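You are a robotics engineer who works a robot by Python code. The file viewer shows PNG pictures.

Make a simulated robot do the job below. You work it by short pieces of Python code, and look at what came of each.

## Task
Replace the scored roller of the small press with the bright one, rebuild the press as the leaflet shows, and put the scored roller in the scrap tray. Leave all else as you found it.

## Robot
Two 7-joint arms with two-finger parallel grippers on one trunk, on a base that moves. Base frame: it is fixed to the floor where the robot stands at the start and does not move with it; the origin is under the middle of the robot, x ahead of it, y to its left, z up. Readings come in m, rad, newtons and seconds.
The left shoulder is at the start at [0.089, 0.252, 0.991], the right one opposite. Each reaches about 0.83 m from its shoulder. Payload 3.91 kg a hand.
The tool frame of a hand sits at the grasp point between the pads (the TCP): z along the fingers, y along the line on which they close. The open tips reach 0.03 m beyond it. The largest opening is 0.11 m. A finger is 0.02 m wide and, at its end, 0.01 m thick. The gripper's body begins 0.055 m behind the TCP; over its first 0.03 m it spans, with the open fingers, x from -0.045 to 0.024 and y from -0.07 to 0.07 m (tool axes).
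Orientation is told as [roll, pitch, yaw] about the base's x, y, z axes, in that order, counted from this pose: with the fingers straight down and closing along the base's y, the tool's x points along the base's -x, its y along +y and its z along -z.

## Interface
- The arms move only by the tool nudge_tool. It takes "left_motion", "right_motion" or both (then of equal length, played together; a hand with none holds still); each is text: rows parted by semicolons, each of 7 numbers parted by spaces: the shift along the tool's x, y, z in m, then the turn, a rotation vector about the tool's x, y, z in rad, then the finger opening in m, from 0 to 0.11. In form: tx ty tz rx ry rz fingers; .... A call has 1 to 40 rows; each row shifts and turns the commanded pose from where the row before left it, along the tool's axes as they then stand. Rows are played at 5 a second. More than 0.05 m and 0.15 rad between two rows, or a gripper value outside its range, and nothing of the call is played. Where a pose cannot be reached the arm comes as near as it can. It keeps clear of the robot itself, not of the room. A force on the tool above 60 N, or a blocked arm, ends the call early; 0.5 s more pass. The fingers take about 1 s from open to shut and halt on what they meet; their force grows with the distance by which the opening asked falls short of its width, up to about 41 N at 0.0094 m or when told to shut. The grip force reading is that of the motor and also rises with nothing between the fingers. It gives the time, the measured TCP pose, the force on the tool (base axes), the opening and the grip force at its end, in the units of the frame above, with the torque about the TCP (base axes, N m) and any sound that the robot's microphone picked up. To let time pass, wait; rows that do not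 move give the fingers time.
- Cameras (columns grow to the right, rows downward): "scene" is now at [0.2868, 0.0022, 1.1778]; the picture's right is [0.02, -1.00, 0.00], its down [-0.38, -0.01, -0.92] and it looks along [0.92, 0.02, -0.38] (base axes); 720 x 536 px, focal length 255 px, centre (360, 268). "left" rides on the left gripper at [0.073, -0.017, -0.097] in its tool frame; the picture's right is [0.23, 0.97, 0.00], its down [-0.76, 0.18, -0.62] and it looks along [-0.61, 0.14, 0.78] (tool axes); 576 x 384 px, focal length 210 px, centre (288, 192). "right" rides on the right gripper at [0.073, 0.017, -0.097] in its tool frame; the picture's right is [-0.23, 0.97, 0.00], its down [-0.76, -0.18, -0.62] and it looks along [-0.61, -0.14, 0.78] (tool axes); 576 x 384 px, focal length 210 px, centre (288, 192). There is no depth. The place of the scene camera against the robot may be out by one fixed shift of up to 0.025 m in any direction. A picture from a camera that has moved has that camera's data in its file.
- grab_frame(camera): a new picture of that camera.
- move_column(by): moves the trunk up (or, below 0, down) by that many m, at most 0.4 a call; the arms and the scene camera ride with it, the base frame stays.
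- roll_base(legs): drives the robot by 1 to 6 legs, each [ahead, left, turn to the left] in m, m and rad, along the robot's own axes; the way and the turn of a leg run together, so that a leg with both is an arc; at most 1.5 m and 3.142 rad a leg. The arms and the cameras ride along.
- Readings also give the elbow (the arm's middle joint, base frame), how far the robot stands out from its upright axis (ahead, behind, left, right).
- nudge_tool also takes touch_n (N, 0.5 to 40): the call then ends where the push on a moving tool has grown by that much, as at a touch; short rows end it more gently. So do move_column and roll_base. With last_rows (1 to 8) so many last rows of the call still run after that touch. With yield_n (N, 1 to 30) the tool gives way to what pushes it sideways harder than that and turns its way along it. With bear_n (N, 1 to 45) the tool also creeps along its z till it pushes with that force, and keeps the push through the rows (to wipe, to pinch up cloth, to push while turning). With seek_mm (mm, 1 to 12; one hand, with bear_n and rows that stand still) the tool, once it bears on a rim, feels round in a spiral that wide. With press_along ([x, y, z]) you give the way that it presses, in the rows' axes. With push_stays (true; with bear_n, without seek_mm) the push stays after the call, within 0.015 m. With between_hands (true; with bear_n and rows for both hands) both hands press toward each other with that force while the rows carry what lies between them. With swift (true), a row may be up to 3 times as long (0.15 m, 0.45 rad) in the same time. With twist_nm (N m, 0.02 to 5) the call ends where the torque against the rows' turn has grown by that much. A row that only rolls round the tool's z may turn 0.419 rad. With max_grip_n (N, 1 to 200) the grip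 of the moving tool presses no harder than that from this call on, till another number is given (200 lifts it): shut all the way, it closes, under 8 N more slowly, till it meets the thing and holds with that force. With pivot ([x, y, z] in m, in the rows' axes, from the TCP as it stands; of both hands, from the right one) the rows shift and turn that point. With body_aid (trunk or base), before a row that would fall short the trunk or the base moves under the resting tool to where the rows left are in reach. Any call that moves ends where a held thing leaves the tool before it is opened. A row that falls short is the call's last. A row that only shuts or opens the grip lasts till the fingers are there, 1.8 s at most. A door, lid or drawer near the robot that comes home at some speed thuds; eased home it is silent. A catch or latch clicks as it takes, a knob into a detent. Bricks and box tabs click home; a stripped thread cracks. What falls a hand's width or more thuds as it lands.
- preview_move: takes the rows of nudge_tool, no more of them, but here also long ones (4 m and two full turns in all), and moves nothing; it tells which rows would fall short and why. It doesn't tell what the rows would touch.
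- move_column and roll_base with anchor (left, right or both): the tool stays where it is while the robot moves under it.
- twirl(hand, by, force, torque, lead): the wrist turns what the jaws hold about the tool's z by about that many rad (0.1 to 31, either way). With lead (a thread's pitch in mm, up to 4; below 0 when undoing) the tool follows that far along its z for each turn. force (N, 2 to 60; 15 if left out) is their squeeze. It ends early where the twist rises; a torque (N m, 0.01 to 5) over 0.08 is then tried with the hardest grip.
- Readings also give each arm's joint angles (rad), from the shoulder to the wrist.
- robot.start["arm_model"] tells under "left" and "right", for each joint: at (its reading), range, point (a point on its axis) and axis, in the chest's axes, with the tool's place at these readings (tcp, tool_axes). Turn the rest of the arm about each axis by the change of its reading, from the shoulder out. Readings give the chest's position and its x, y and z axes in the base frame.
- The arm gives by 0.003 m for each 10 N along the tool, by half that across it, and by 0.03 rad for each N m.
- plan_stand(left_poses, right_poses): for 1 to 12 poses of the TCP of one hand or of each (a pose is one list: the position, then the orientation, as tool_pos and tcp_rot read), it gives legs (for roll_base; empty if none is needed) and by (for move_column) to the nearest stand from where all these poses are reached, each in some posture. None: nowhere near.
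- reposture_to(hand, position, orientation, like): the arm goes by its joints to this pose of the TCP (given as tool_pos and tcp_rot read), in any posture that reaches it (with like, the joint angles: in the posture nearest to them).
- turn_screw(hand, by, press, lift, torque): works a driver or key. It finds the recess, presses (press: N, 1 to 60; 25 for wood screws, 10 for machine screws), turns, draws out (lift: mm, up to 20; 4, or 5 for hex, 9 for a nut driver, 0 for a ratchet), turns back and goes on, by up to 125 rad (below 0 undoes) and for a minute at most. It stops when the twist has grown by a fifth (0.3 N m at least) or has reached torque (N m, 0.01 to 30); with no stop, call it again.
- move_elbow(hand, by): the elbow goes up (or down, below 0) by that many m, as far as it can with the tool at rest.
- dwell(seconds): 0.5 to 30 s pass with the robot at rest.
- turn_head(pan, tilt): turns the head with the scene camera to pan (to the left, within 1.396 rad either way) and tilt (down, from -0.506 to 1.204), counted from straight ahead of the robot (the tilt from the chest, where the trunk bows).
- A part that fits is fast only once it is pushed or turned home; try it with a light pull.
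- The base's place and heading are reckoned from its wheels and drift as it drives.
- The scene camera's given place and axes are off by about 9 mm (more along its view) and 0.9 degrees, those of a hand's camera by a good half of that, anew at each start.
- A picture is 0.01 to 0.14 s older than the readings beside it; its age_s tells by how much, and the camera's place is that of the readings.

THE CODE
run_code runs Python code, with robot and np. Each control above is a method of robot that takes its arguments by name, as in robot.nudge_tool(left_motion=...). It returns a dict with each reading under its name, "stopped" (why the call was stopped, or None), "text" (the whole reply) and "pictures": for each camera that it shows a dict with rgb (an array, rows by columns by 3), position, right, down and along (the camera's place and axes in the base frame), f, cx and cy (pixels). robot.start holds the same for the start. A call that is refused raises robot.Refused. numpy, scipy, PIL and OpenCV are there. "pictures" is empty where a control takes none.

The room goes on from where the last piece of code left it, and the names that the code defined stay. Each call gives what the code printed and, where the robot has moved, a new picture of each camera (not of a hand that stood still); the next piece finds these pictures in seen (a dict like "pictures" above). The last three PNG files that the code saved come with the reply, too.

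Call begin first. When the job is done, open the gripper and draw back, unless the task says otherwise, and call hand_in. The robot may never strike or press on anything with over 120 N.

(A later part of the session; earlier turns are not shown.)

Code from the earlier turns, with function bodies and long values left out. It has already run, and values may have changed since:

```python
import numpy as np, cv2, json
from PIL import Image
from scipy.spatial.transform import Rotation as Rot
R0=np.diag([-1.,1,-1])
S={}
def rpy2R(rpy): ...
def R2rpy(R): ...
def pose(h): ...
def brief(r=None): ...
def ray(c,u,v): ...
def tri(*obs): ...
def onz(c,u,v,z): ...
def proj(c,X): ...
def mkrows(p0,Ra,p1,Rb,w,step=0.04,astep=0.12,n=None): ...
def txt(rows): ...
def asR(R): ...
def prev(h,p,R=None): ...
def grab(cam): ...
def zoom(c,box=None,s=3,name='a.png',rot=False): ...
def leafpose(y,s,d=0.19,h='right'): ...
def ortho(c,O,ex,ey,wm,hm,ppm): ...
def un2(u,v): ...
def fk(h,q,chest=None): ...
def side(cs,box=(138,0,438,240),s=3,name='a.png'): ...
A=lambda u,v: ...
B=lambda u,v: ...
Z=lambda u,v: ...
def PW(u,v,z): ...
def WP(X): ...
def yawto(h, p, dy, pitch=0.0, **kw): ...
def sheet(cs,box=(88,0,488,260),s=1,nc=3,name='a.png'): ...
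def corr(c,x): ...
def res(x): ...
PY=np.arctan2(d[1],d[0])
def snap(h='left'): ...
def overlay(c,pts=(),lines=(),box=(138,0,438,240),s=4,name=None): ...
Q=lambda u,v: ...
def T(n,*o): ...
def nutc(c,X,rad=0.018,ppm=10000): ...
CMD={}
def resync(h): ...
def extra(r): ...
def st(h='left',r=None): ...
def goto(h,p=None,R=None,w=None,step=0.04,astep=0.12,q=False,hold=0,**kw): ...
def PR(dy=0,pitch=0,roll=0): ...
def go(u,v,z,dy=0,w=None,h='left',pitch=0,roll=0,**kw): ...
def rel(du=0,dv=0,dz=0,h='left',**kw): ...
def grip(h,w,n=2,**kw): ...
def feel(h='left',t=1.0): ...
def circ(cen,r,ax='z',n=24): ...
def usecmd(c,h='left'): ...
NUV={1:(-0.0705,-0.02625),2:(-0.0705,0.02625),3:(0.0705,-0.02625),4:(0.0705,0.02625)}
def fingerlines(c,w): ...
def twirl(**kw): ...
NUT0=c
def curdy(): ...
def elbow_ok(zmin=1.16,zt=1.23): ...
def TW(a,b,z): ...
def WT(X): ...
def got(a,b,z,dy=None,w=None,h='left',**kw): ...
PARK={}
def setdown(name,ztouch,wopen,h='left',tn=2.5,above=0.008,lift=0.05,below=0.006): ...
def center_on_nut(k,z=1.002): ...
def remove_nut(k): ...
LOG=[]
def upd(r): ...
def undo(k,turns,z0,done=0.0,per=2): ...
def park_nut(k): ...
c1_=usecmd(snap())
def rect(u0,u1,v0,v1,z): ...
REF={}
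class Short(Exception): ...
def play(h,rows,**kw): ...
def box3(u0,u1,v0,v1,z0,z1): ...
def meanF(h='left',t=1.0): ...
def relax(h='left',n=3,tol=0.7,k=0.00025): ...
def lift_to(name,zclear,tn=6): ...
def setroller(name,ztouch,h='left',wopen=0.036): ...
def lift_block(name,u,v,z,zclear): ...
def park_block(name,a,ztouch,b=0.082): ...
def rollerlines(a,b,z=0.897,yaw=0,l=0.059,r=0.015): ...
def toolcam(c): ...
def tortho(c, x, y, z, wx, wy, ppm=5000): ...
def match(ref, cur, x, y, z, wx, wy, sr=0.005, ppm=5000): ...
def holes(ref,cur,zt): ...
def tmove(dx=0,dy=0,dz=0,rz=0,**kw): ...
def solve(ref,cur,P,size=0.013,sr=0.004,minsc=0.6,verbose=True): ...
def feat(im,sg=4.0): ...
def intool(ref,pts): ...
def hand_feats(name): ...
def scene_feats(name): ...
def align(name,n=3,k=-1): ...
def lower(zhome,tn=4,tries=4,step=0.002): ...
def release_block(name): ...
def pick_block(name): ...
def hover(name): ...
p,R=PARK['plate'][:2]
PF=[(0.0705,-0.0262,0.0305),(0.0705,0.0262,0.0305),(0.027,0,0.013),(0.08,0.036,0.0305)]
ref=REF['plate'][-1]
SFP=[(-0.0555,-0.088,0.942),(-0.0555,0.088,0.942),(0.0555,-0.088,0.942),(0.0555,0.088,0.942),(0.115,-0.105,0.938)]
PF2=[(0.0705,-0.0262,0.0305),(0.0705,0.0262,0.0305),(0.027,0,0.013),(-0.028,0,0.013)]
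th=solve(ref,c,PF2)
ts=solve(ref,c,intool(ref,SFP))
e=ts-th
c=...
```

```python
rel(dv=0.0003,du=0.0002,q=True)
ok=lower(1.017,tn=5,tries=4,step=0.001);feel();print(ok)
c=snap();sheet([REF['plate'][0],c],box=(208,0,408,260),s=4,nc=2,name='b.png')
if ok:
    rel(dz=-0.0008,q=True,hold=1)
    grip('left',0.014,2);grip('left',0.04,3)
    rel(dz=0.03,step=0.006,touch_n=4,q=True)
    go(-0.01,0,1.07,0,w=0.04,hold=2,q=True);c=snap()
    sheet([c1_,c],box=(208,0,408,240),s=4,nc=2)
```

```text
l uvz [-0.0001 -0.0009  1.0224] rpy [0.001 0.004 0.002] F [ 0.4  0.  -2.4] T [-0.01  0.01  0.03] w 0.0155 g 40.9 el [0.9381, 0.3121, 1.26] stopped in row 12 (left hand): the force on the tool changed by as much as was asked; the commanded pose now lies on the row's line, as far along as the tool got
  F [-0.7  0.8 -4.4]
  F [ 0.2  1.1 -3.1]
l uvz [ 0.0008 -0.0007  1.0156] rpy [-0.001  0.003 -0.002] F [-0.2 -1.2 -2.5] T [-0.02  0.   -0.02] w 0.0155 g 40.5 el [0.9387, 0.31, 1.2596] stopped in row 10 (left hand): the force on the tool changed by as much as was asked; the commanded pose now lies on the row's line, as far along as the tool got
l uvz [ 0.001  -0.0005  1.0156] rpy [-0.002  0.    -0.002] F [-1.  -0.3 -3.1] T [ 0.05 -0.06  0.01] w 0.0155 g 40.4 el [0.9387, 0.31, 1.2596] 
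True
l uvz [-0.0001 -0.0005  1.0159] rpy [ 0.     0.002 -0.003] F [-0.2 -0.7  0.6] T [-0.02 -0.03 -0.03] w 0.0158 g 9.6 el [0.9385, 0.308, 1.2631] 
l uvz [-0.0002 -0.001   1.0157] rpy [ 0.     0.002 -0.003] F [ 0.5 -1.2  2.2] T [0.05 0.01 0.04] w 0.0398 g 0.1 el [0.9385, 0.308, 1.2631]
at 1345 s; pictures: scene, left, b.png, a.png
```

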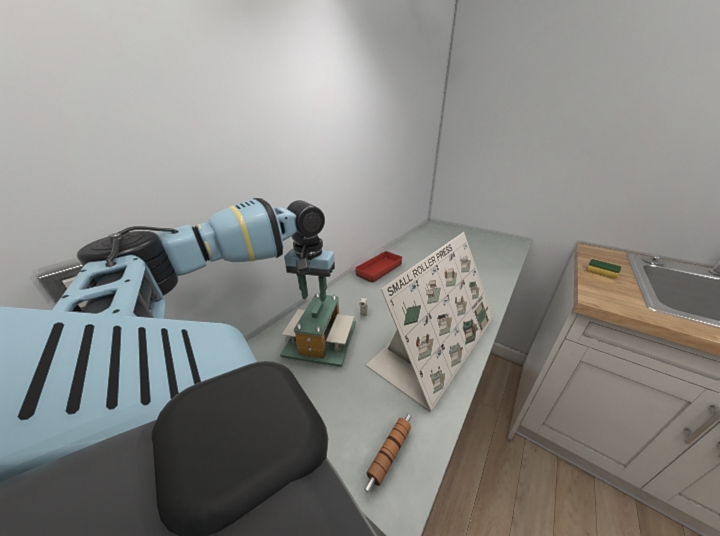

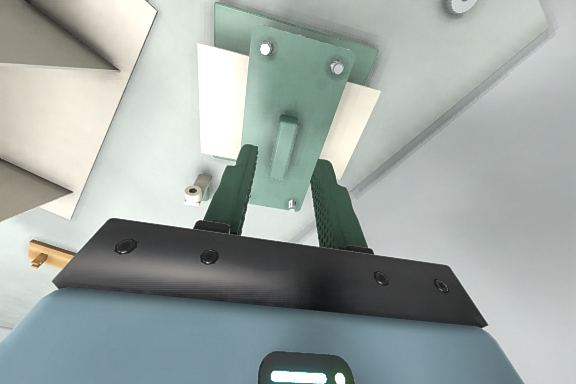

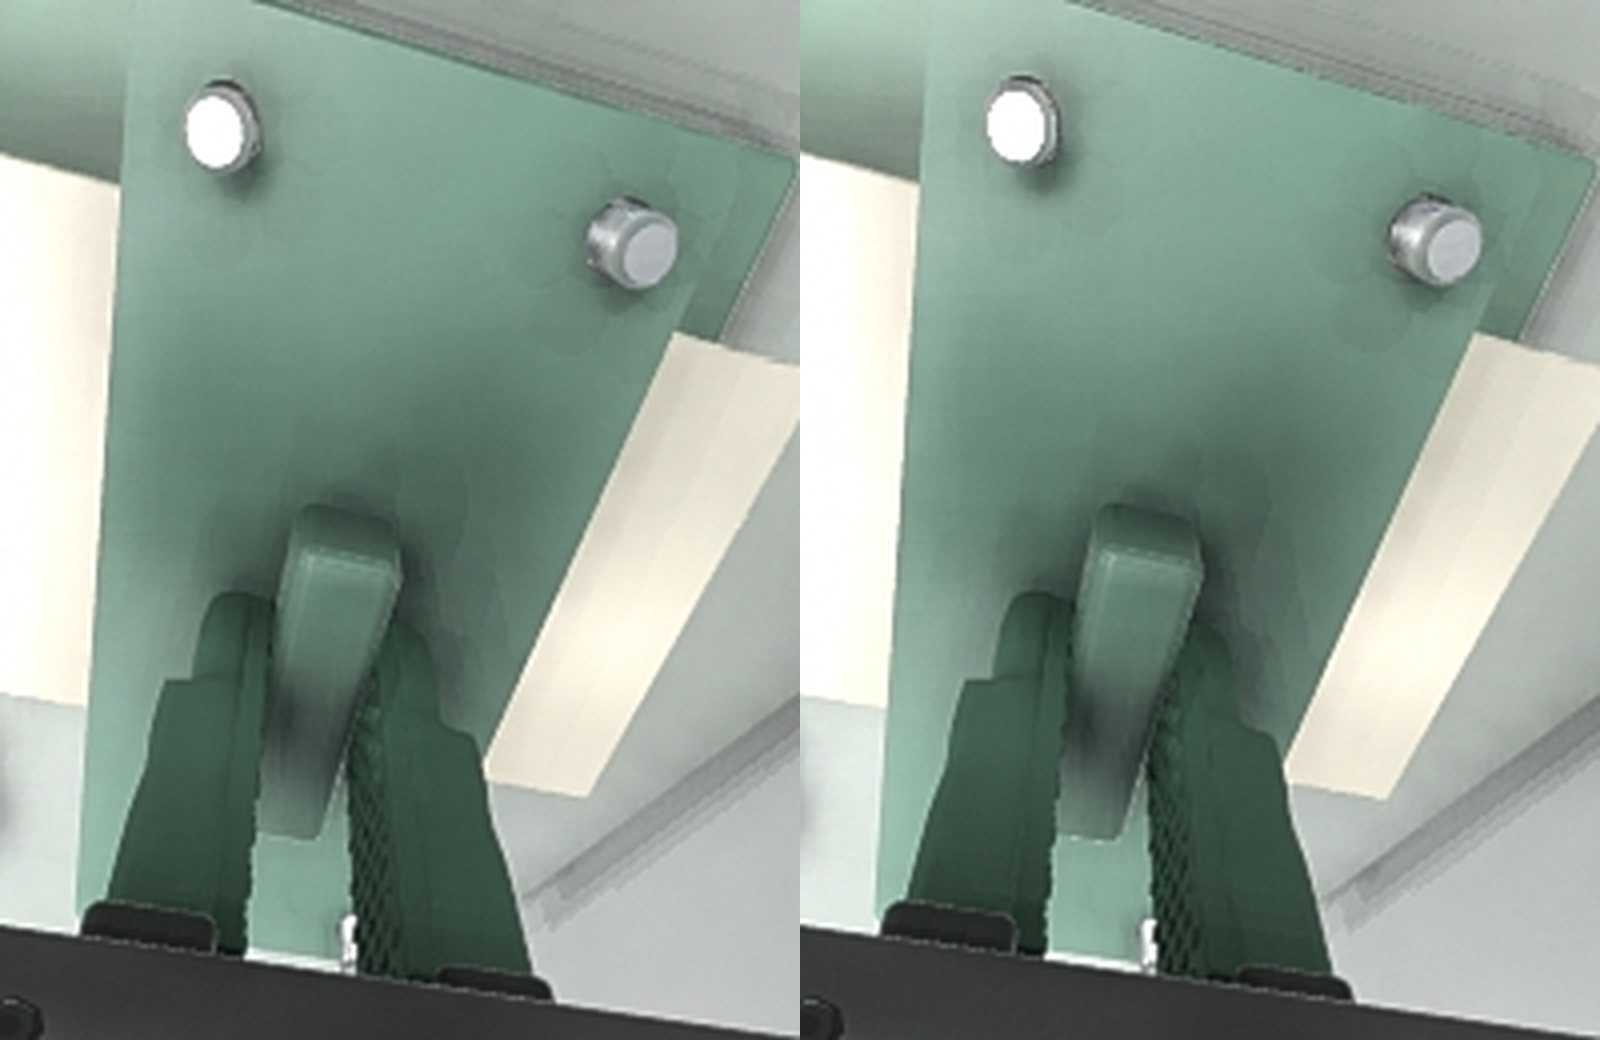

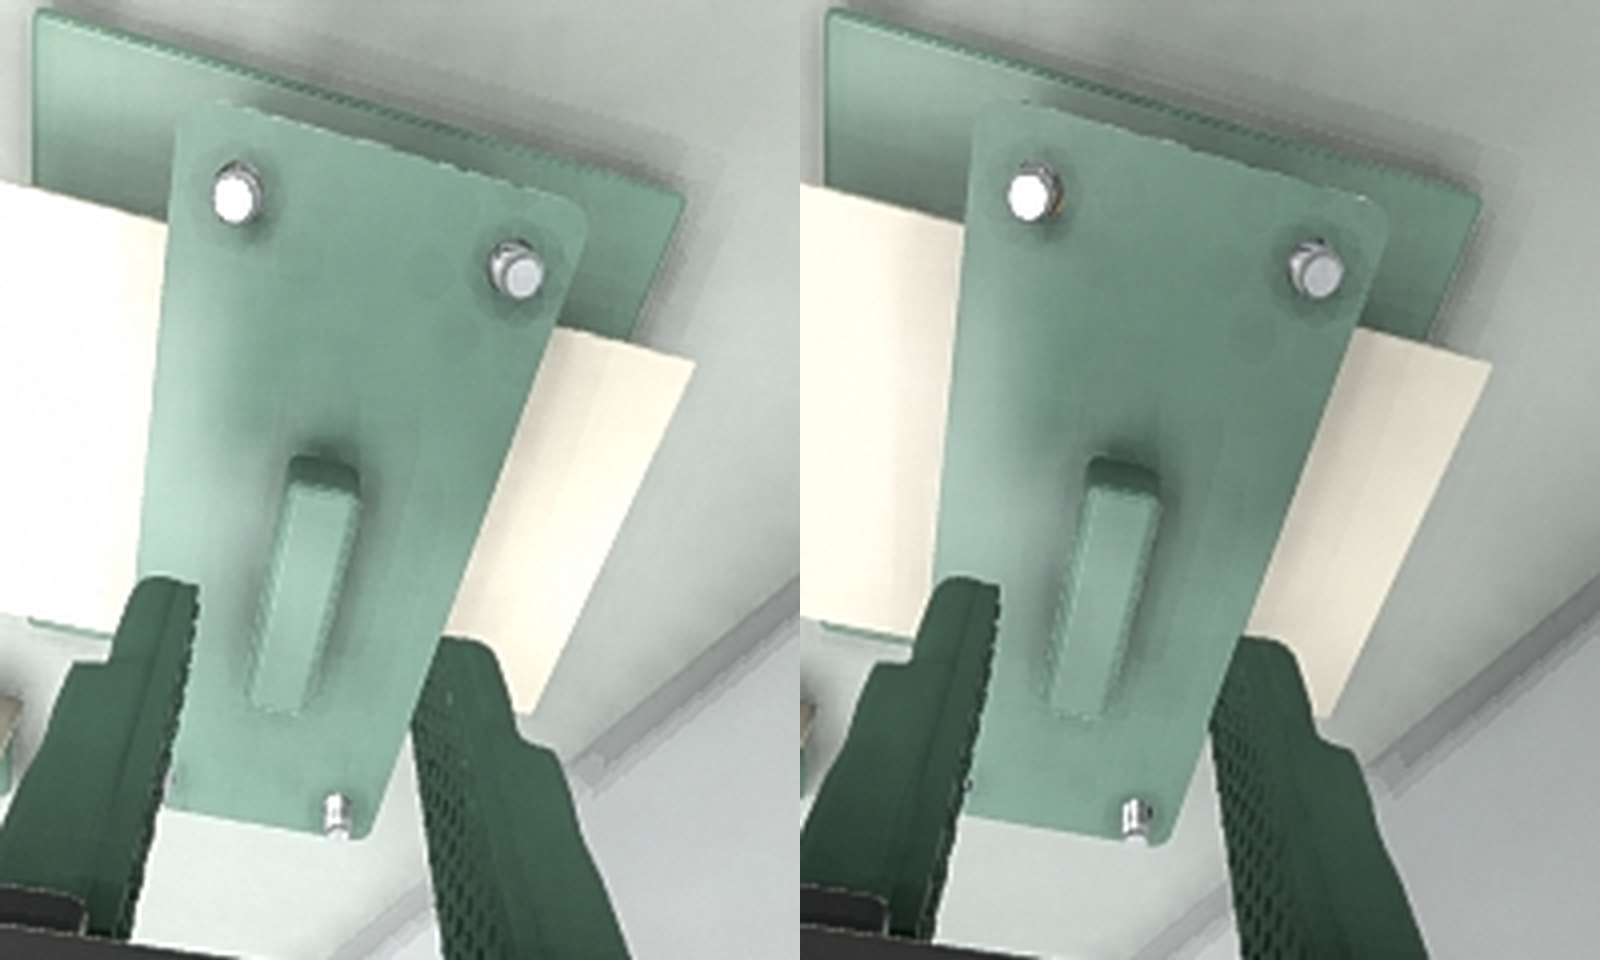

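```python
def nuthole(c,zt,x0=0,y0=0,show=False):
    ppm=10000;im=tortho(c,x0,y0,zt,0.03,0.03,ppm);g=cv2.GaussianBlur(im.astype(np.float32).mean(2),(0,0),3)
    gx=cv2.Sobel(g,cv2.CV_32F,1,0);gy=cv2.Sobel(g,cv2.CV_32F,0,1);t=np.linspace(0,2*np.pi,48,endpoint=False)
    best=(-1e9,)
    for r in(38,41,44):
        k1=np.zeros((101,101),np.float32);k2=k1.copy()
        for a in t:
            i=int(round(50+r*np.cos(a)));j=int(round(50+r*np.sin(a)));k1[j,i]+=np.cos(a);k2[j,i]+=np.sin(a)
        n=np.hypot(gx,gy)+5;s=cv2.filter2D(gx/n**0.7,-1,k1)+cv2.filter2D(gy/n**0.7,-1,k2)
        s=s[90:210,90:210];j,i=np.unravel_index(s.argmax(),s.shape)
        if s.max()>best[0]: best=(s.max(),i+90,j+90,r)
    _,i,j,r=best
    if show: 
        im=cv2.resize(im,(600,600));cv2.circle(im,(2*int(i)+1,2*int(j)+1),2*r,(255,0,0),1);cv2.circle(im,(2*int(i)+1,2*int(j)+1),256,(255,0,0),1);SHOW.append(im)
    return np.array([x0-(j+.5-150)/ppm,y0+(i+.5-150)/ppm])
SHOW=[]
print('ref',nuthole(NUT0,0.016,show=True)*1000)
def pick_nut(k):
    p,R=PARK['n%d'%k][:2]
    rel(dz=1.06-CMD['left'][0][2],q=True);go(-0.14,0.02,1.06,0.6,w=0.038,q=True)
    goto('left',[p[0],p[1],1.0],R,q=True)
    goto('left',[p[0],p[1],0.94],R,q=True,step=0.02,hold=1)
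    r=goto('left',[p[0],p[1],0.915],R,step=0.004,touch_n=3,hold=1,q=True)
    if r['stopped']: return None
    d=nuthole(snap(),0.019);print('  nut offset',d*1000)
    tmove(d[0],d[1],0.0025,step=0.001,hold=2,touch_n=3)
    d=nuthole(snap(),0.0165,show=True);print('  nut offset',d*1000)
    if abs(d[0])>0.0007 or abs(d[1])>0.001:
        tmove(d[0],d[1],hold=2,q=True);d=nuthole(snap(),0.0165);print('  nut offset',d*1000)
    grip('left',0.0,4,max_grip_n=25)
    rel(dz=0.02,step=0.004,q=True);c=snap();d=nuthole(c,0.0165,show=True);print('  in hand',d*1000);return d
d=pick_nut(1)
Image.fromarray(np.hstack(SHOW)).save('a.png')
```

```text
ref [ 0.35 -0.45]
  nut offset [ 0.05 -1.35]
l uvz [-0.1879  0.0575  0.9111] rpy [-0.004  0.     1.132] F [-0.3 -0.3 -1. ] T [ 0.02 -0.    0.01] w 0.0381 g 0.0 el [0.9114, 0.5053, 1.1137] 
  nut offset [ 0.45 -0.45]
l uvz [-0.1871  0.0572  0.9134] rpy [ 0.    -0.007  1.129] F [ 0.8 -1.  -0.2] T [-0.02 -0.03 -0.01] w 0.0243 g 24.0 el [0.9118, 0.5046, 1.1198] 
  in hand [-0.35 -0.35]
at 1358 s; pictures: scene, left, a.png
```

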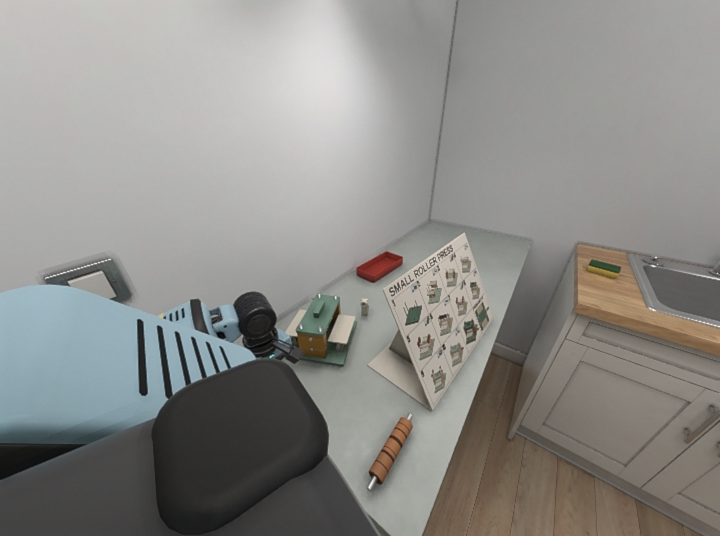

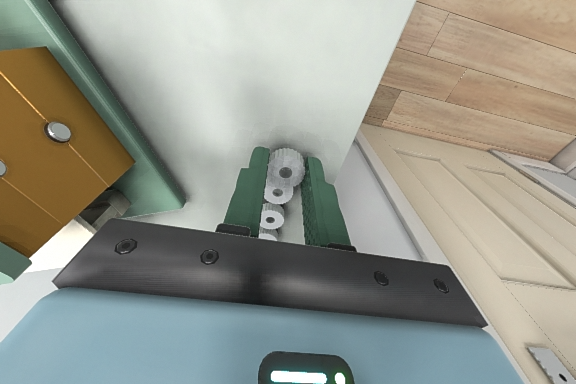

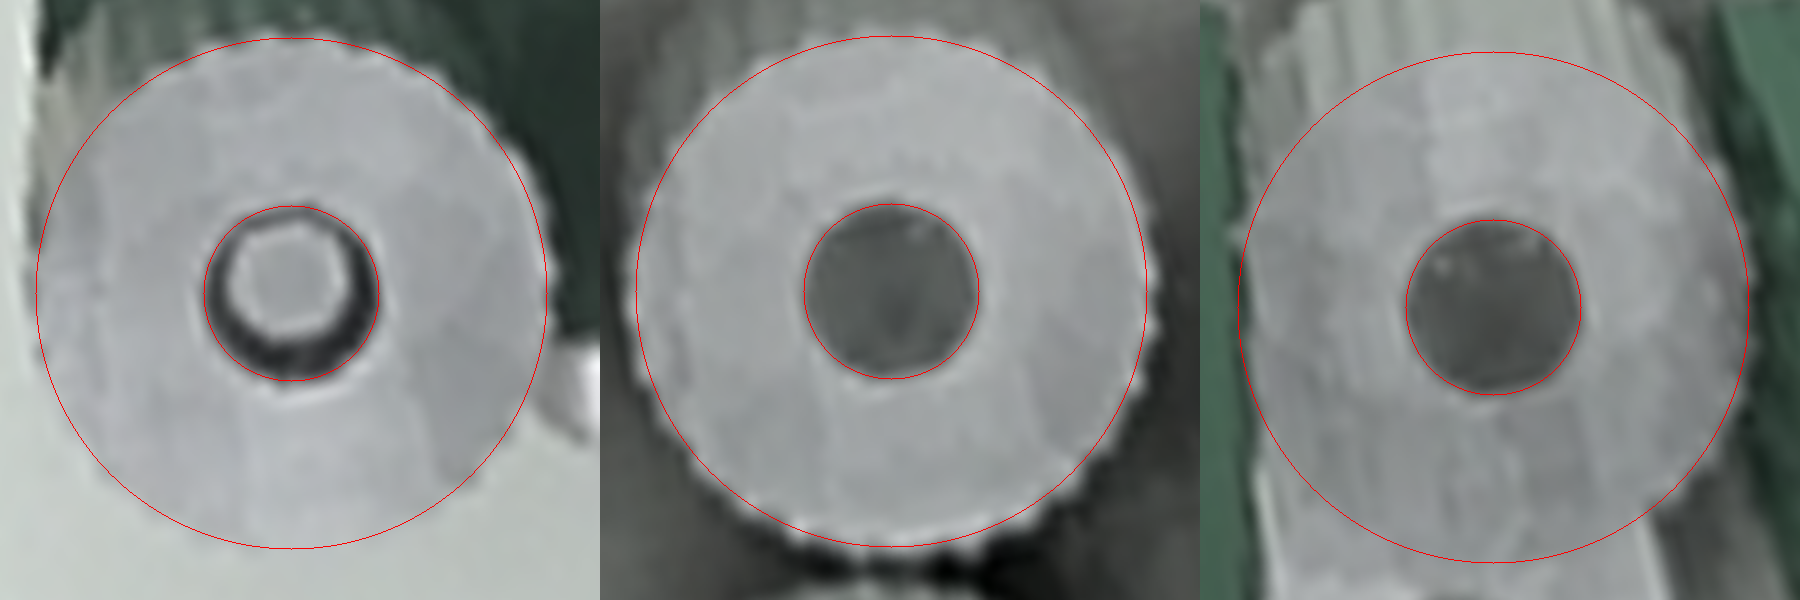

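```python
def studview(c,z):
    zt=z-1.0005
    im=cv2.resize(tortho(c,0,-0.00035,zt,0.024,0.024,10000),(720,720),interpolation=cv2.INTER_CUBIC)
    for r in(30,40): cv2.circle(im,(360,360),3*r,(255,0,0),1)
    cv2.line(im,(350,360),(370,360),(255,0,0));cv2.line(im,(360,350),(360,370),(255,0,0));return im
def over_stud(k):
    rel(dz=1.07-CMD['left'][0][2],q=True,step=0.02)
    go(-0.14,0.02,1.075,0.6,q=True)
    go(*NUV[k],1.085,0,q=True,hold=1)
    go(*NUV[k],1.068,0,step=0.004,hold=2);c=snap()
    Image.fromarray(np.hstack([studview(c,CMD['left'][0][2]),cv2.resize(c['rgb'][100:210,230:340],(720,720),interpolation=cv2.INTER_CUBIC)])).save('a.png');return c
print(NUV)
c=over_stud(1)
```

```text
{1: (-0.0705, -0.02625), 2: (-0.0705, 0.02625), 3: (0.0705, -0.0268), 4: (0.0705, 0.0257)}
l uvz [-0.072  -0.0259  1.0675] rpy [ 0.004  0.003 -0.002] F [ 0.  -0.1 -1.3] T [-0.01 -0.01 -0.03] w 0.0243 g 24.1 el [0.9477, 0.3469, 1.2336]
at 1365 s; pictures: scene, left, a.png
```

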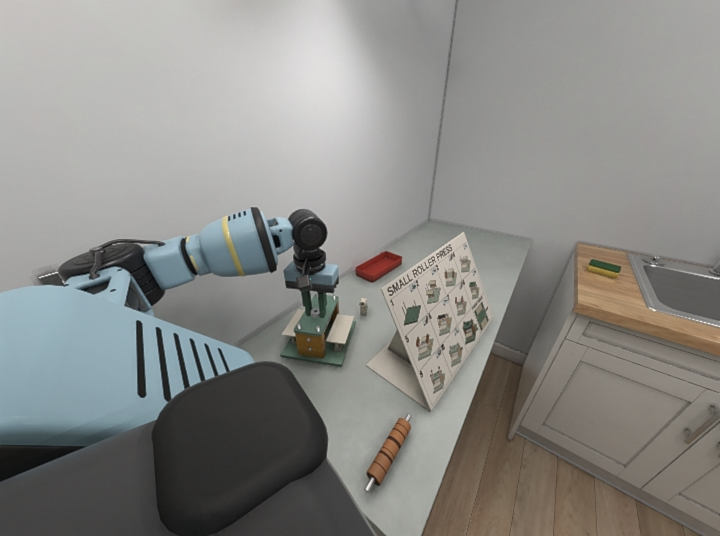

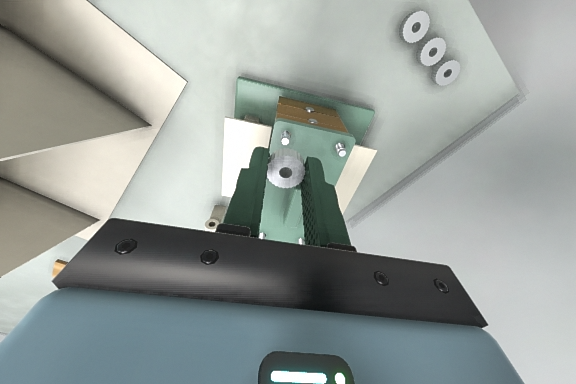

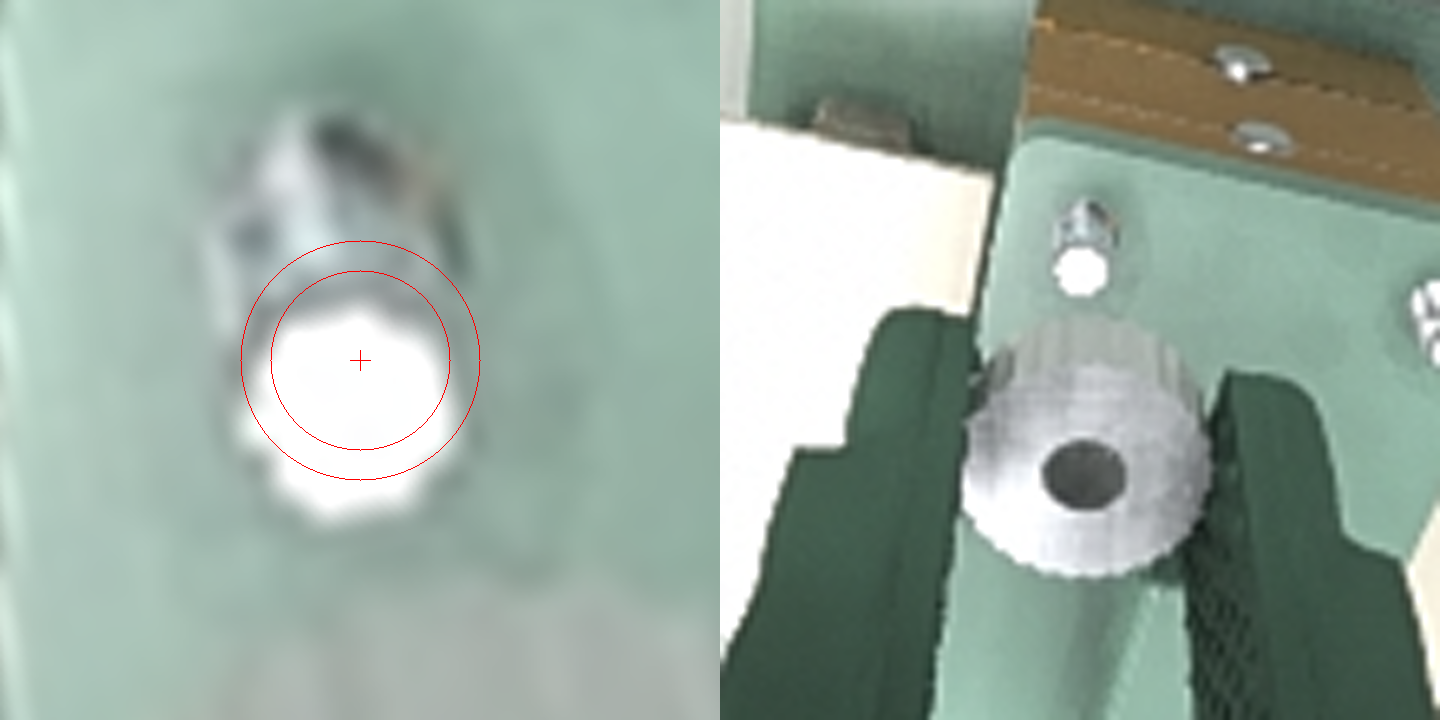

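```python
tmove(-0.0012,-0.0003,0.004,step=0.002,hold=2,q=True);c=snap();sv=studview(c,CMD['left'][0][2])
rel(dz=1.034-CMD['left'][0][2],step=0.004,touch_n=3,hold=1)
r=rel(dz=-0.016,step=0.001,touch_n=3);feel()
c=snap()
Image.fromarray(np.hstack([sv,cv2.resize(c['rgb'][120:220,236:336],(720,720),interpolation=cv2.INTER_CUBIC)])).save('a.png')
```

```text
l uvz [-0.0703 -0.0256  1.0349] rpy [ 0.004  0.003 -0.002] F [-0.7 -0.3 -0.3] T [-0.01 -0.    0.  ] w 0.0243 g 24.2 el [0.9488, 0.3474, 1.2309] 
l uvz [-0.0698 -0.0265  1.0216] rpy [ 0.001  0.003 -0.004] F [ 0.1 -0.8  0.8] T [-0.1  -0.08  0.  ] w 0.0243 g 23.9 el [0.9494, 0.3473, 1.2316] stopped in row 14 (left hand): the force on the tool changed by as much as was asked; the commanded pose now lies on the row's line, as far along as the tool got
l uvz [-0.0698 -0.0265  1.0216] rpy [ 0.001  0.003 -0.004] F [ 0.3 -0.2 -0.8] T [-0.08 -0.1   0.01] w 0.0243 g 24.1 el [0.9494, 0.3473, 1.2316]
at 1374 s; pictures: scene, left, a.png
```

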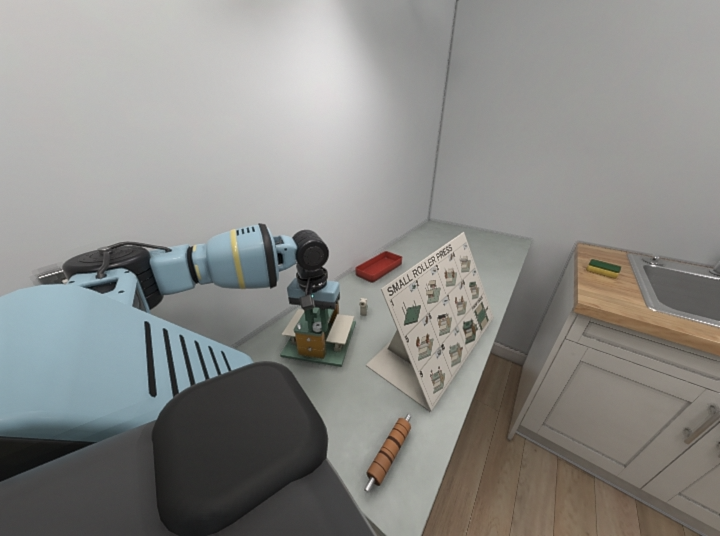

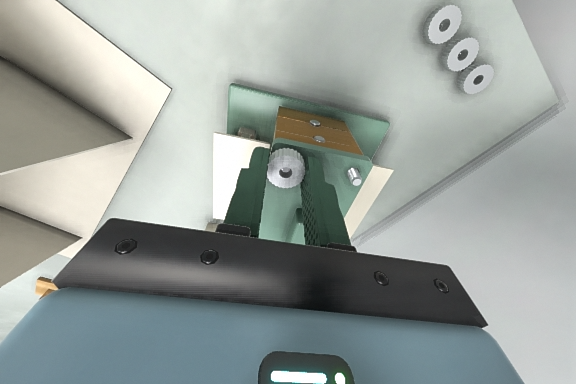

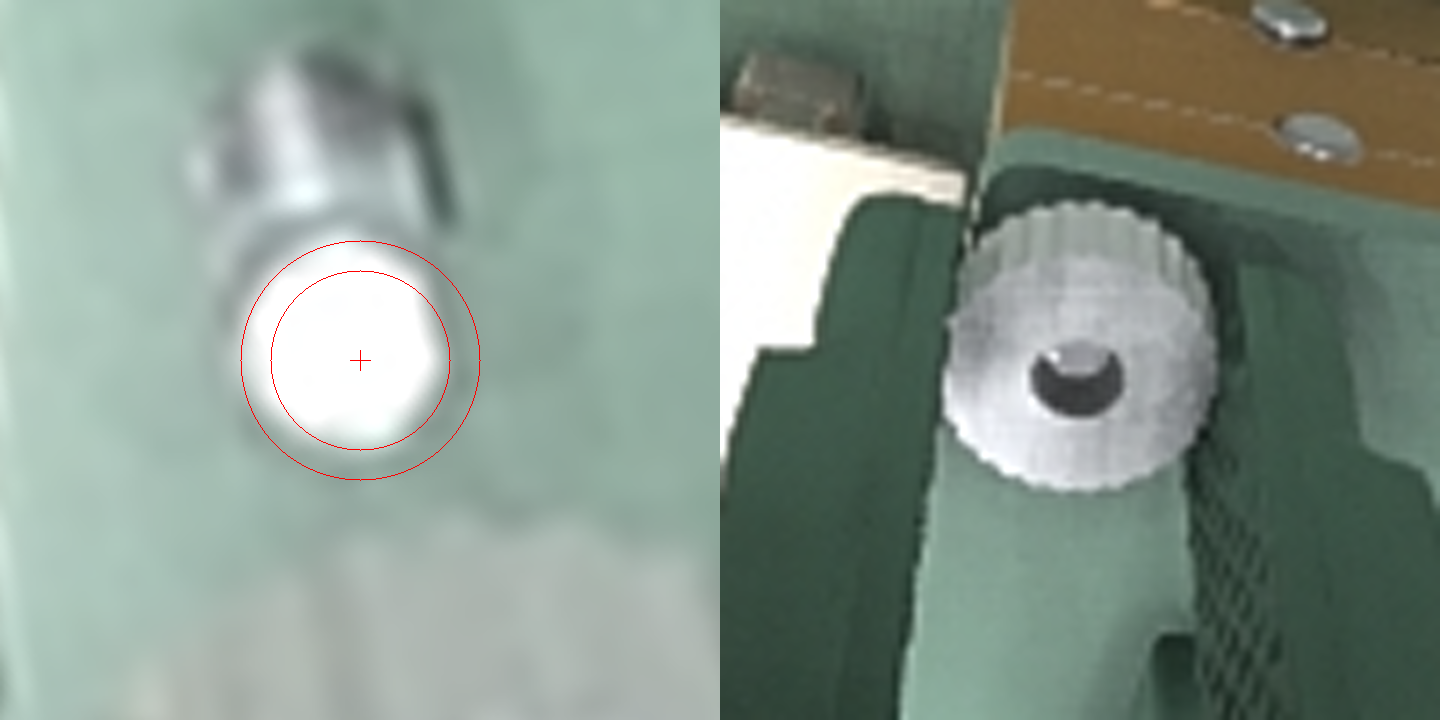

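```python
import inspect
st()
```

```text
l uvz [-0.0698 -0.0265  1.0216] rpy [ 0.001  0.003 -0.004] F [-0.5  0.4  0.1] T [-0.11 -0.09 -0.01] w 0.0243 g 23.5 el [0.9494, 0.3473, 1.2316]
at 1374 s; pictures: none, as the robot has not moved
```

```python
rel(dz=-0.0005,hold=2)
feel()
r=twirl(by=6.3,force=15,lead=1.25,torque=0.15)
print(r['text'])
c=snap();Image.fromarray(cv2.resize(c['rgb'][60:260,160:460],(900,600),interpolation=cv2.INTER_CUBIC)).save('a.png')
```

```text
l uvz [-0.0698 -0.0265  1.0216] rpy [ 0.001  0.003 -0.004] F [ 0.9 -0.5  0.2] T [-0.12 -0.07  0.01] w 0.0243 g 24.0 el [0.9494, 0.3473, 1.2316] 
l uvz [-0.0698 -0.0265  1.0216] rpy [ 0.001  0.003 -0.004] F [ 0.6 -0.4  0.2] T [-0.08 -0.07  0.  ] w 0.0243 g 23.9 el [0.9494, 0.3473, 1.2316] 
l uvz [-0.0699 -0.0261  1.0208] rpy [-0.003 -0.004  3.123] F [-0.   0.6 -0.5] T [ 0.02 -0.04  0.  ] w 0.039 g 0.1 el [0.9455, 0.3482, 1.1933] fingers rolled: 6.301 | strokes: 3
clock: 1392.9
left_tool_pos: [0.8515, 0.0562, 1.0208]
left_tcp_rot: [-0.003, -0.004, 2.08]
left_ft_force: [0.5, 0.3, -0.5]
left_mean force: [0.03, -0.04, -0.17]
left_torque: [-0.02, -0.04, 0.0]
left_gripper_width: 0.039
left_grip_force: 0.1
left_joint angles: [-0.293, 1.382, 0.497, 1.89, 1.415, -1.646, -2.225]
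left_elbow: [0.9455, 0.3482, 1.1933]
right_tool_pos: [0.2003, 0.1396, 1.1514]
right_tcp_rot: [-0.001, -0.004, -1.484]
right_ft_force: [0.4, 1.2, -0.1]
right_mean force: [0.19, 0.04, 0.28]
right_torque: [0.02, 0.0, 0.02]
right_gripper_width: 0.0415
right_grip_force: 0.1
right_joint angles: [2.033, 0.606, -1.59, 2.073, -1.306, 1.583, -1.941]
right_elbow: [-0.0872, 0.2557, 1.3301]
trunk travel left (down, up): [-0.504, 0.011]
robot x, y, heading: [0.3717, 0.4703, -1.747]
stands out: [0.402, 0.28, 0.646, 0.478]
chest position: [0.3772, 0.4738, 1.2523]
chest axes: [[-0.1762, -0.9681, -0.1779], [0.9838, -0.1791, 0.0], [-0.0319, -0.1751, 0.984]]
head pan, tilt: [0.899, 0.499]
stops so far: 2, the hardest at 73 N
fingers rolled: 6.301
strokes: 3
at 1393 s; pictures: scene, left, a.png
```

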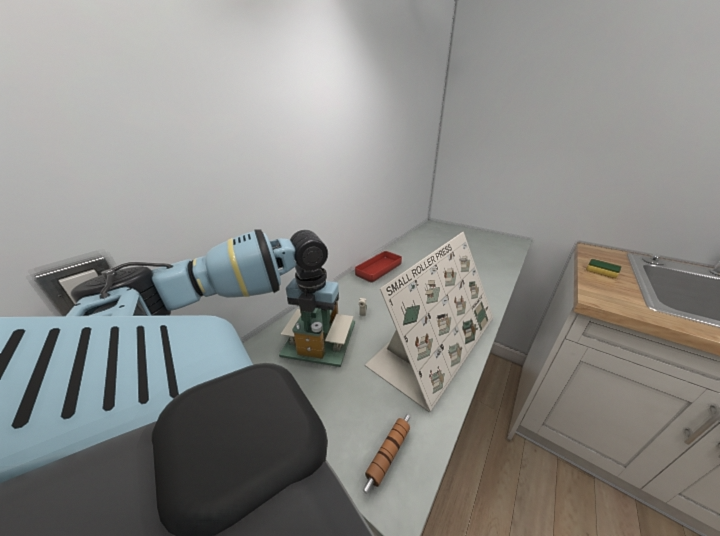

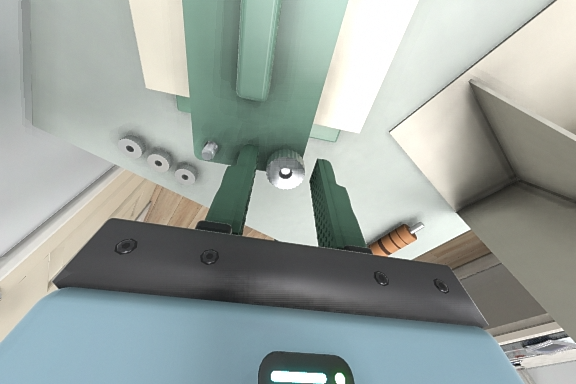

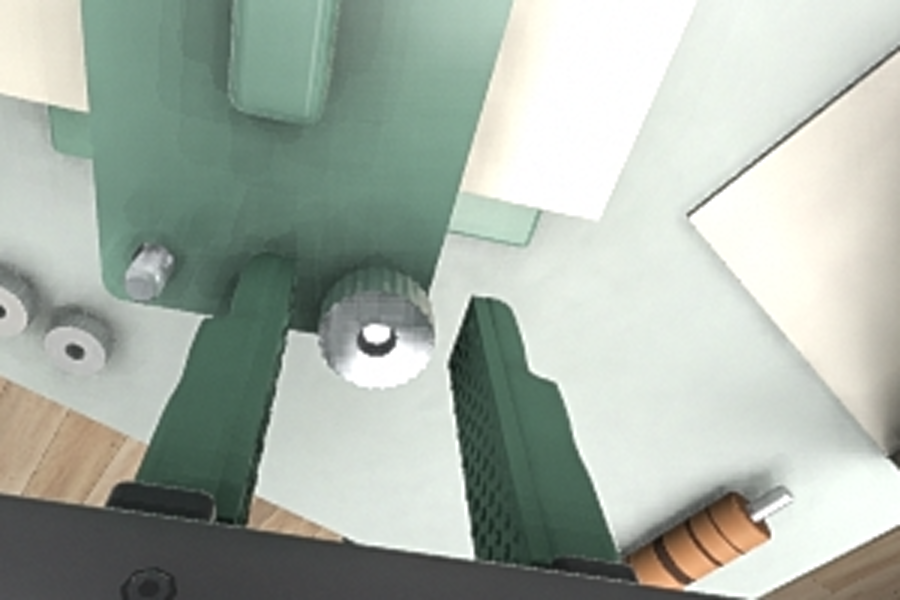

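```python
import re
print(re.findall(r'left_joint angles: (\[.*?\])',LOG[-3]))
def ja(): return np.array(S['left_joint angles']) if 'left_joint angles' in S else np.array(eval(re.findall(r'left_joint angles: (\[.*?\])',LOG[-1])[0]))
def curdy():
    p,R=pose('left');return Rot.from_matrix(Rot.from_euler('z',-PY).as_matrix()@R@R0.T).as_euler('xyz')[2]
print(ja(),curdy())
def recentre(k,z=None):
    z=CMD['left'][0][2] if z is None else z
    d=curdy()
    if abs(d)>2.3:
        # choose direction by wrist joint
        mid=-1.6 if ja()[6]<0 else 1.6
        r=go(*NUV[k],z,mid,w=0.039,touch_n=6,q=True)
        if r['stopped']: return r
    return go(*NUV[k],z,0,w=0.039,touch_n=6)
```

```text
['[-0.812, 1.477, 0.908, 1.883, 1.499, -1.517, 0.942]']
[-0.293  1.382  0.497  1.89   1.415 -1.646 -2.225] 3.1227140172459547
at 1393 s; pictures: none, as the robot has not moved
```

```python
NUV[1]=(-0.0700,-0.0263)
r=recentre(1)
c=snap();i0=cv2.resize(c['rgb'][110:220,230:340],(550,550),interpolation=cv2.INTER_CUBIC)
print(nuthole(c,0.0165))
r=twirl(by=12.6,force=15,lead=1.25,torque=0.15)
print([l for l in r['text'].split('\n') if not re.match(r'(left|right|chest|head|stands|robot|trunk)',l)])
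c=snap();Image.fromarray(np.hstack([i0,cv2.resize(c['rgb'][110:220,230:340],(550,550),interpolation=cv2.INTER_CUBIC)])).save('a.png')
```

```text
l uvz [-0.0698 -0.0258  1.0208] rpy [-0.001  0.001 -0.004] F [0.5 0.4 0.3] T [-0.01 -0.03 -0.02] w 0.039 g 0.0 el [0.9395, 0.3472, 1.162] 
[-0.0006 -0.0004]
l uvz [-0.0703 -0.0265  1.0185] rpy [ 0.006 -0.005  3.105] F [-0.4  0.   0.1] T [0.05 0.01 0.01] w 0.039 g 0.0 el [0.9405, 0.3495, 1.1783] fingers rolled: 12.601 | strokes: 5
['clock: 1438.5', 'stops so far: 2, the hardest at 73 N', 'fingers rolled: 12.601', 'strokes: 5']
at 1439 s; pictures: scene, a.png
```

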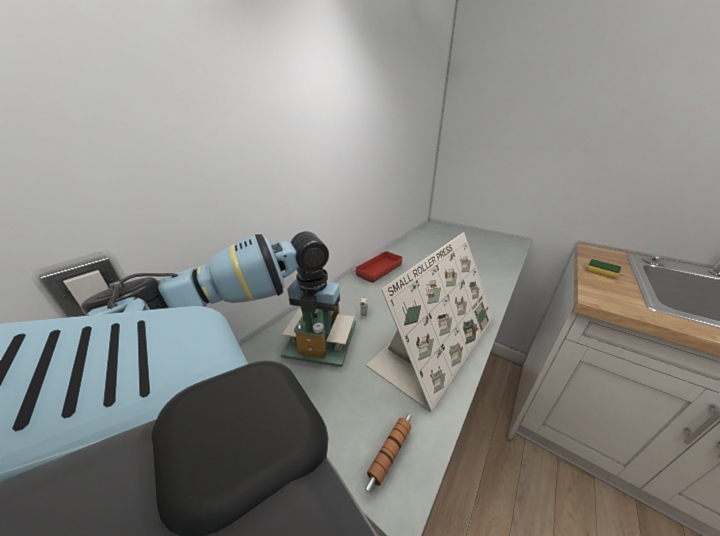

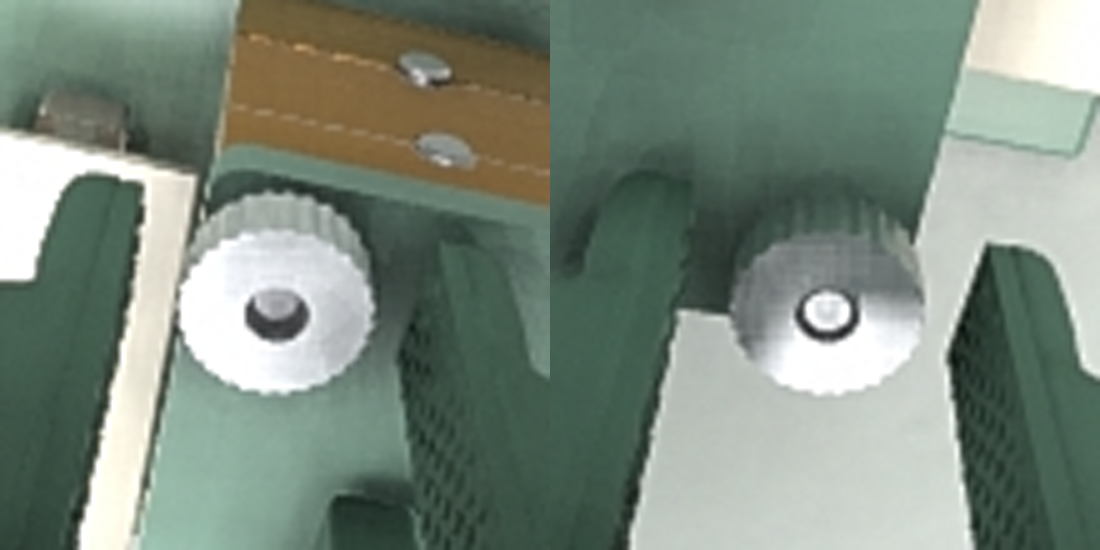

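```python
def brief(r): return [l for l in r['text'].split('\n') if not re.match(r'(left|right|chest|head|stands|robot|trunk)',l)]
r=recentre(1)
c=snap();i0=cv2.resize(c['rgb'][110:220,230:340],(550,550),interpolation=cv2.INTER_CUBIC)
print(nuthole(c,0.0165))
r=twirl(by=9.4,force=15,lead=1.25,torque=0.2)
print(brief(r))
c=snap();Image.fromarray(np.hstack([i0,cv2.resize(c['rgb'][110:220,230:340],(550,550),interpolation=cv2.INTER_CUBIC)])).save('a.png')
```

```text
l uvz [-0.0707 -0.0266  1.0185] rpy [-0.001 -0.006 -0.003] F [-0.3 -0.2  0. ] T [-0.02 -0.03  0.01] w 0.039 g 0.1 el [0.9374, 0.348, 1.1584] 
[-0.0003 -0.0004]
!!STOP the twist at the wrist rose to the torque asked for
l uvz [-0.0703 -0.0268  1.0186] rpy [-0.002 -0.005 -0.515] F [-0.  -0.7 -0.7] T [-0.01  0.01  0.  ] w 0.039 g 0.1 el [0.9351, 0.3537, 1.1633] fingers rolled: 0.297 | strokes: 2 | stopped: the twist at the wrist rose to the torque asked for
['clock: 1458.8', 'stops so far: 2, the hardest at 73 N', 'fingers rolled: 0.297', 'strokes: 2', 'stopped: the twist at the wrist rose to the torque asked for']
at 1459 s; pictures: scene, left, a.png
```

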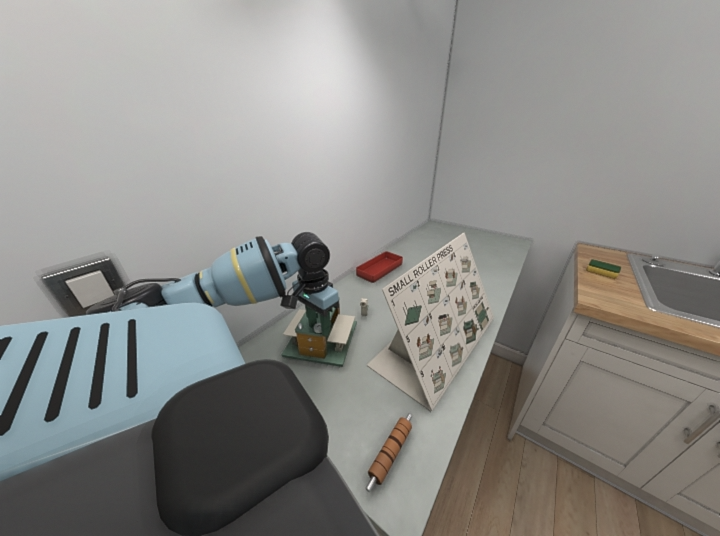

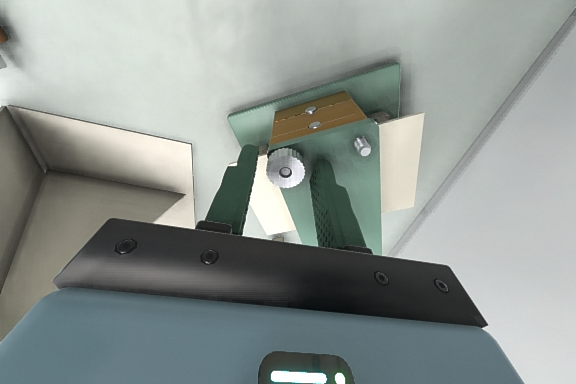

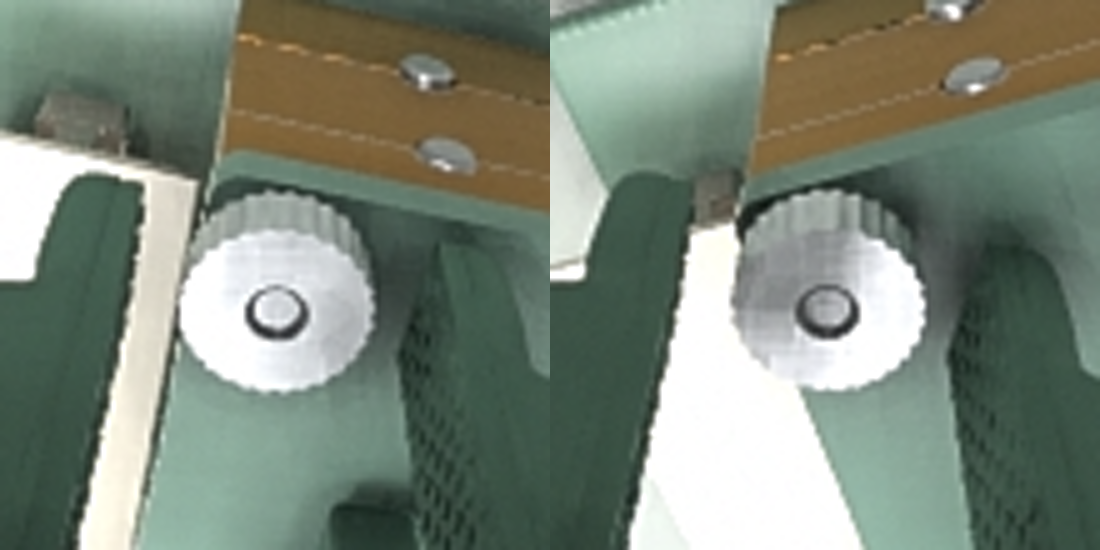

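```python
def desc(x,d=0):
    if isinstance(x,dict):
        if 'rgb' in x: return 'pic@%s'%(WP(np.array(x['position'])),)
        return {k:desc(v,d+1) for k,v in x.items()}
    if isinstance(x,(list,tuple)): return [desc(v,d+1) for v in x][:8]
    if isinstance(x,np.ndarray): return x.round(4).tolist() if x.size<10 else x.shape
    return x
for n in ['NUT0','N','NA','K1','K2','K3','V']:
    print(n,desc(globals()[n]))
```

```text
NUT0 pic@[-0.0058 -0.0436  1.1202]
N (4, 3)
NA {3: 0.494, 4: 0.461, 2: 0.428, 1: 0.395}
K1 pic@[0.1983 0.0173 1.1319]
K2 pic@[0.1031 0.0776 1.1421]
K3 pic@[ 0.1491 -0.1407  1.0993]
V ['pic@[-0.0903 -0.0165  1.1907]', 'pic@[-0.0394 -0.0648  1.1744]', 'pic@[ 0.0187 -0.0777  1.1727]', 'pic@[-0.0329 -0.0276  1.2391]', 'pic@[-0.0912  0.0427  1.1622]', 'pic@[-0.0134  0.0758  1.1722]', 'pic@[0.0687 0.0639 1.1827]', 'pic@[0.1309 0.0145 1.1822]']
at 1459 s; pictures: none, as the robot has not moved
```

```python
print(WP(NUT0['tp']), Rot.from_matrix(Rot.from_euler('z',-PY).as_matrix()@NUT0['tR']@R0.T).as_euler('xyz'))
r=recentre(1,1.0186)
c=snap()
def nz(c): return cv2.resize(c['rgb'][110:220,230:340],(660,660),interpolation=cv2.INTER_CUBIC)
Image.fromarray(np.hstack([nz(NUT0),nz(c)])).save('a.png')
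```

```text
[ 0.0707 -0.0269  1.018 ] [ 0.001  -0.     -0.0016]
l uvz [-0.0693 -0.0256  1.0194] rpy [-0.003  0.001 -0.   ] F [ 0.2 -0.  -0.1] T [ 0.03 -0.03 -0.01] w 0.039 g 0.1 el [0.9345, 0.3478, 1.159]
at 1461 s; pictures: scene, left, a.png
```

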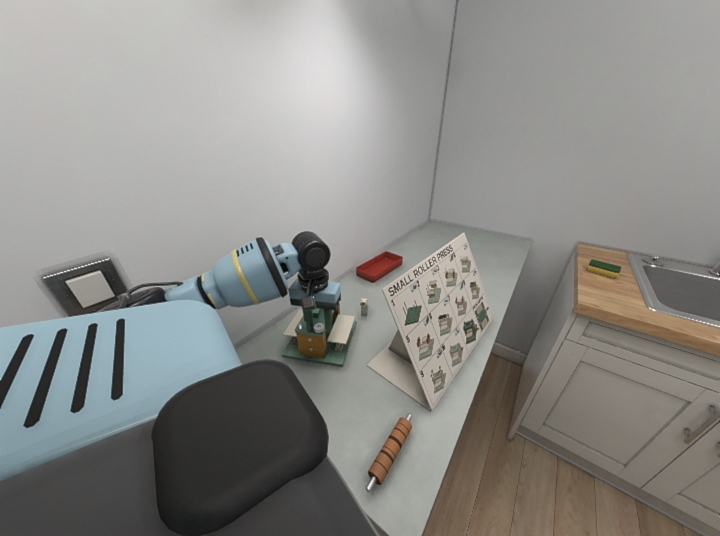

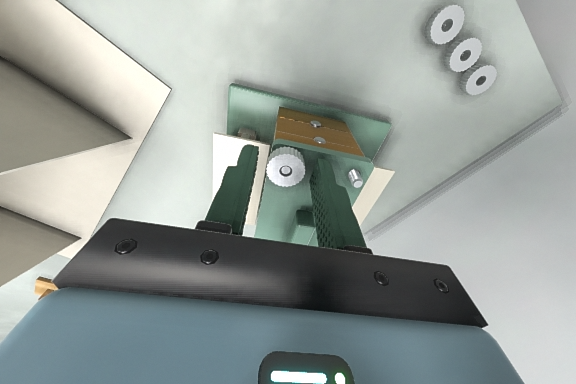

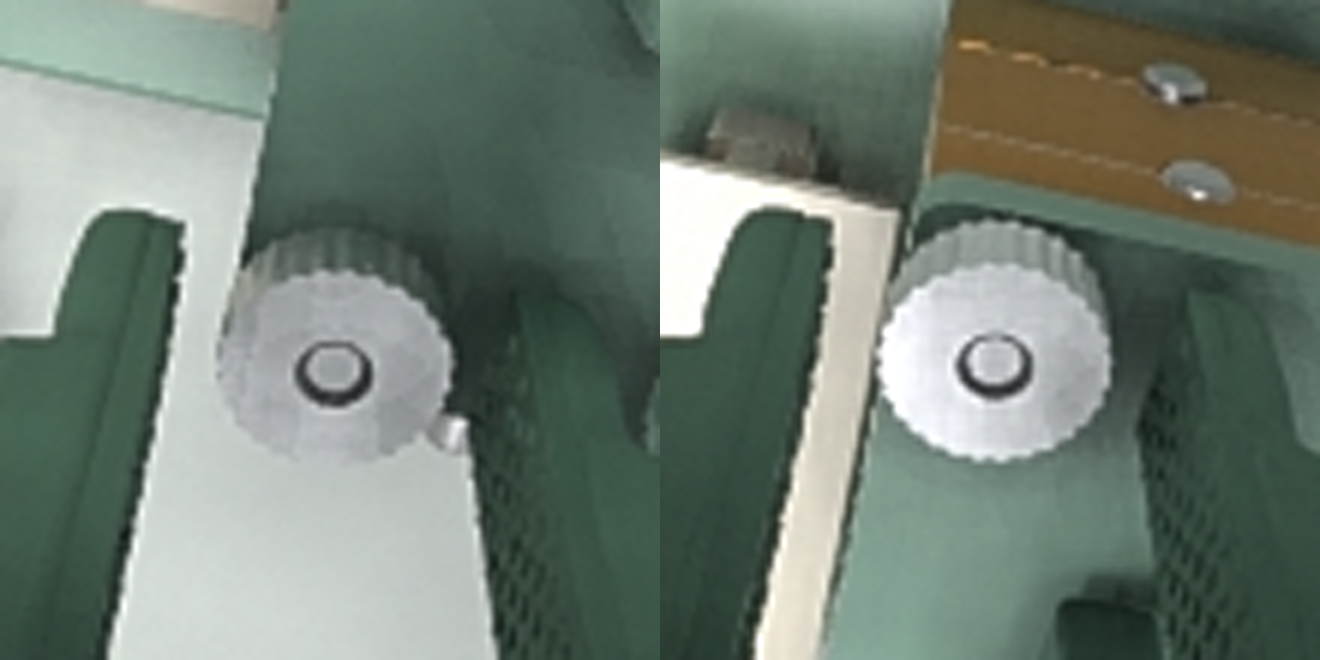

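```python
rel(dz=0.02,step=0.005,touch_n=5,q=True)
SHOW.clear()
d=pick_nut(2)
if SHOW: Image.fromarray(np.hstack(SHOW)).save('b.png')
if d is not None and S['left_gripper_width']>0.02: c=over_stud(2)
```

```text
nut offset [-0.15  0.25]
l uvz [-0.1727  0.0877  0.9123] rpy [0.002 0.001 1.131] F [ 0.1 -1.  -0.4] T [ 0.02 -0.    0.  ] w 0.039 g 0.0 el [0.9128, 0.5102, 1.1197] 
  nut offset [-0.05  0.05]
l uvz [-0.1727  0.0877  0.9123] rpy [0.002 0.001 1.129] F [-0.8  0.1  0. ] T [-0.02 -0.03  0.02] w 0.0244 g 23.6 el [0.9128, 0.5102, 1.1197] 
  in hand [-0.15 -0.35]
l uvz [-0.0705  0.0267  1.0685] rpy [ 0.003 -0.006  0.003] F [-0.9 -0.   0.4] T [-0.02  0.01  0.02] w 0.0244 g 23.3 el [0.9524, 0.3837, 1.2217]
at 1482 s; pictures: scene, left, b.png, a.png
```

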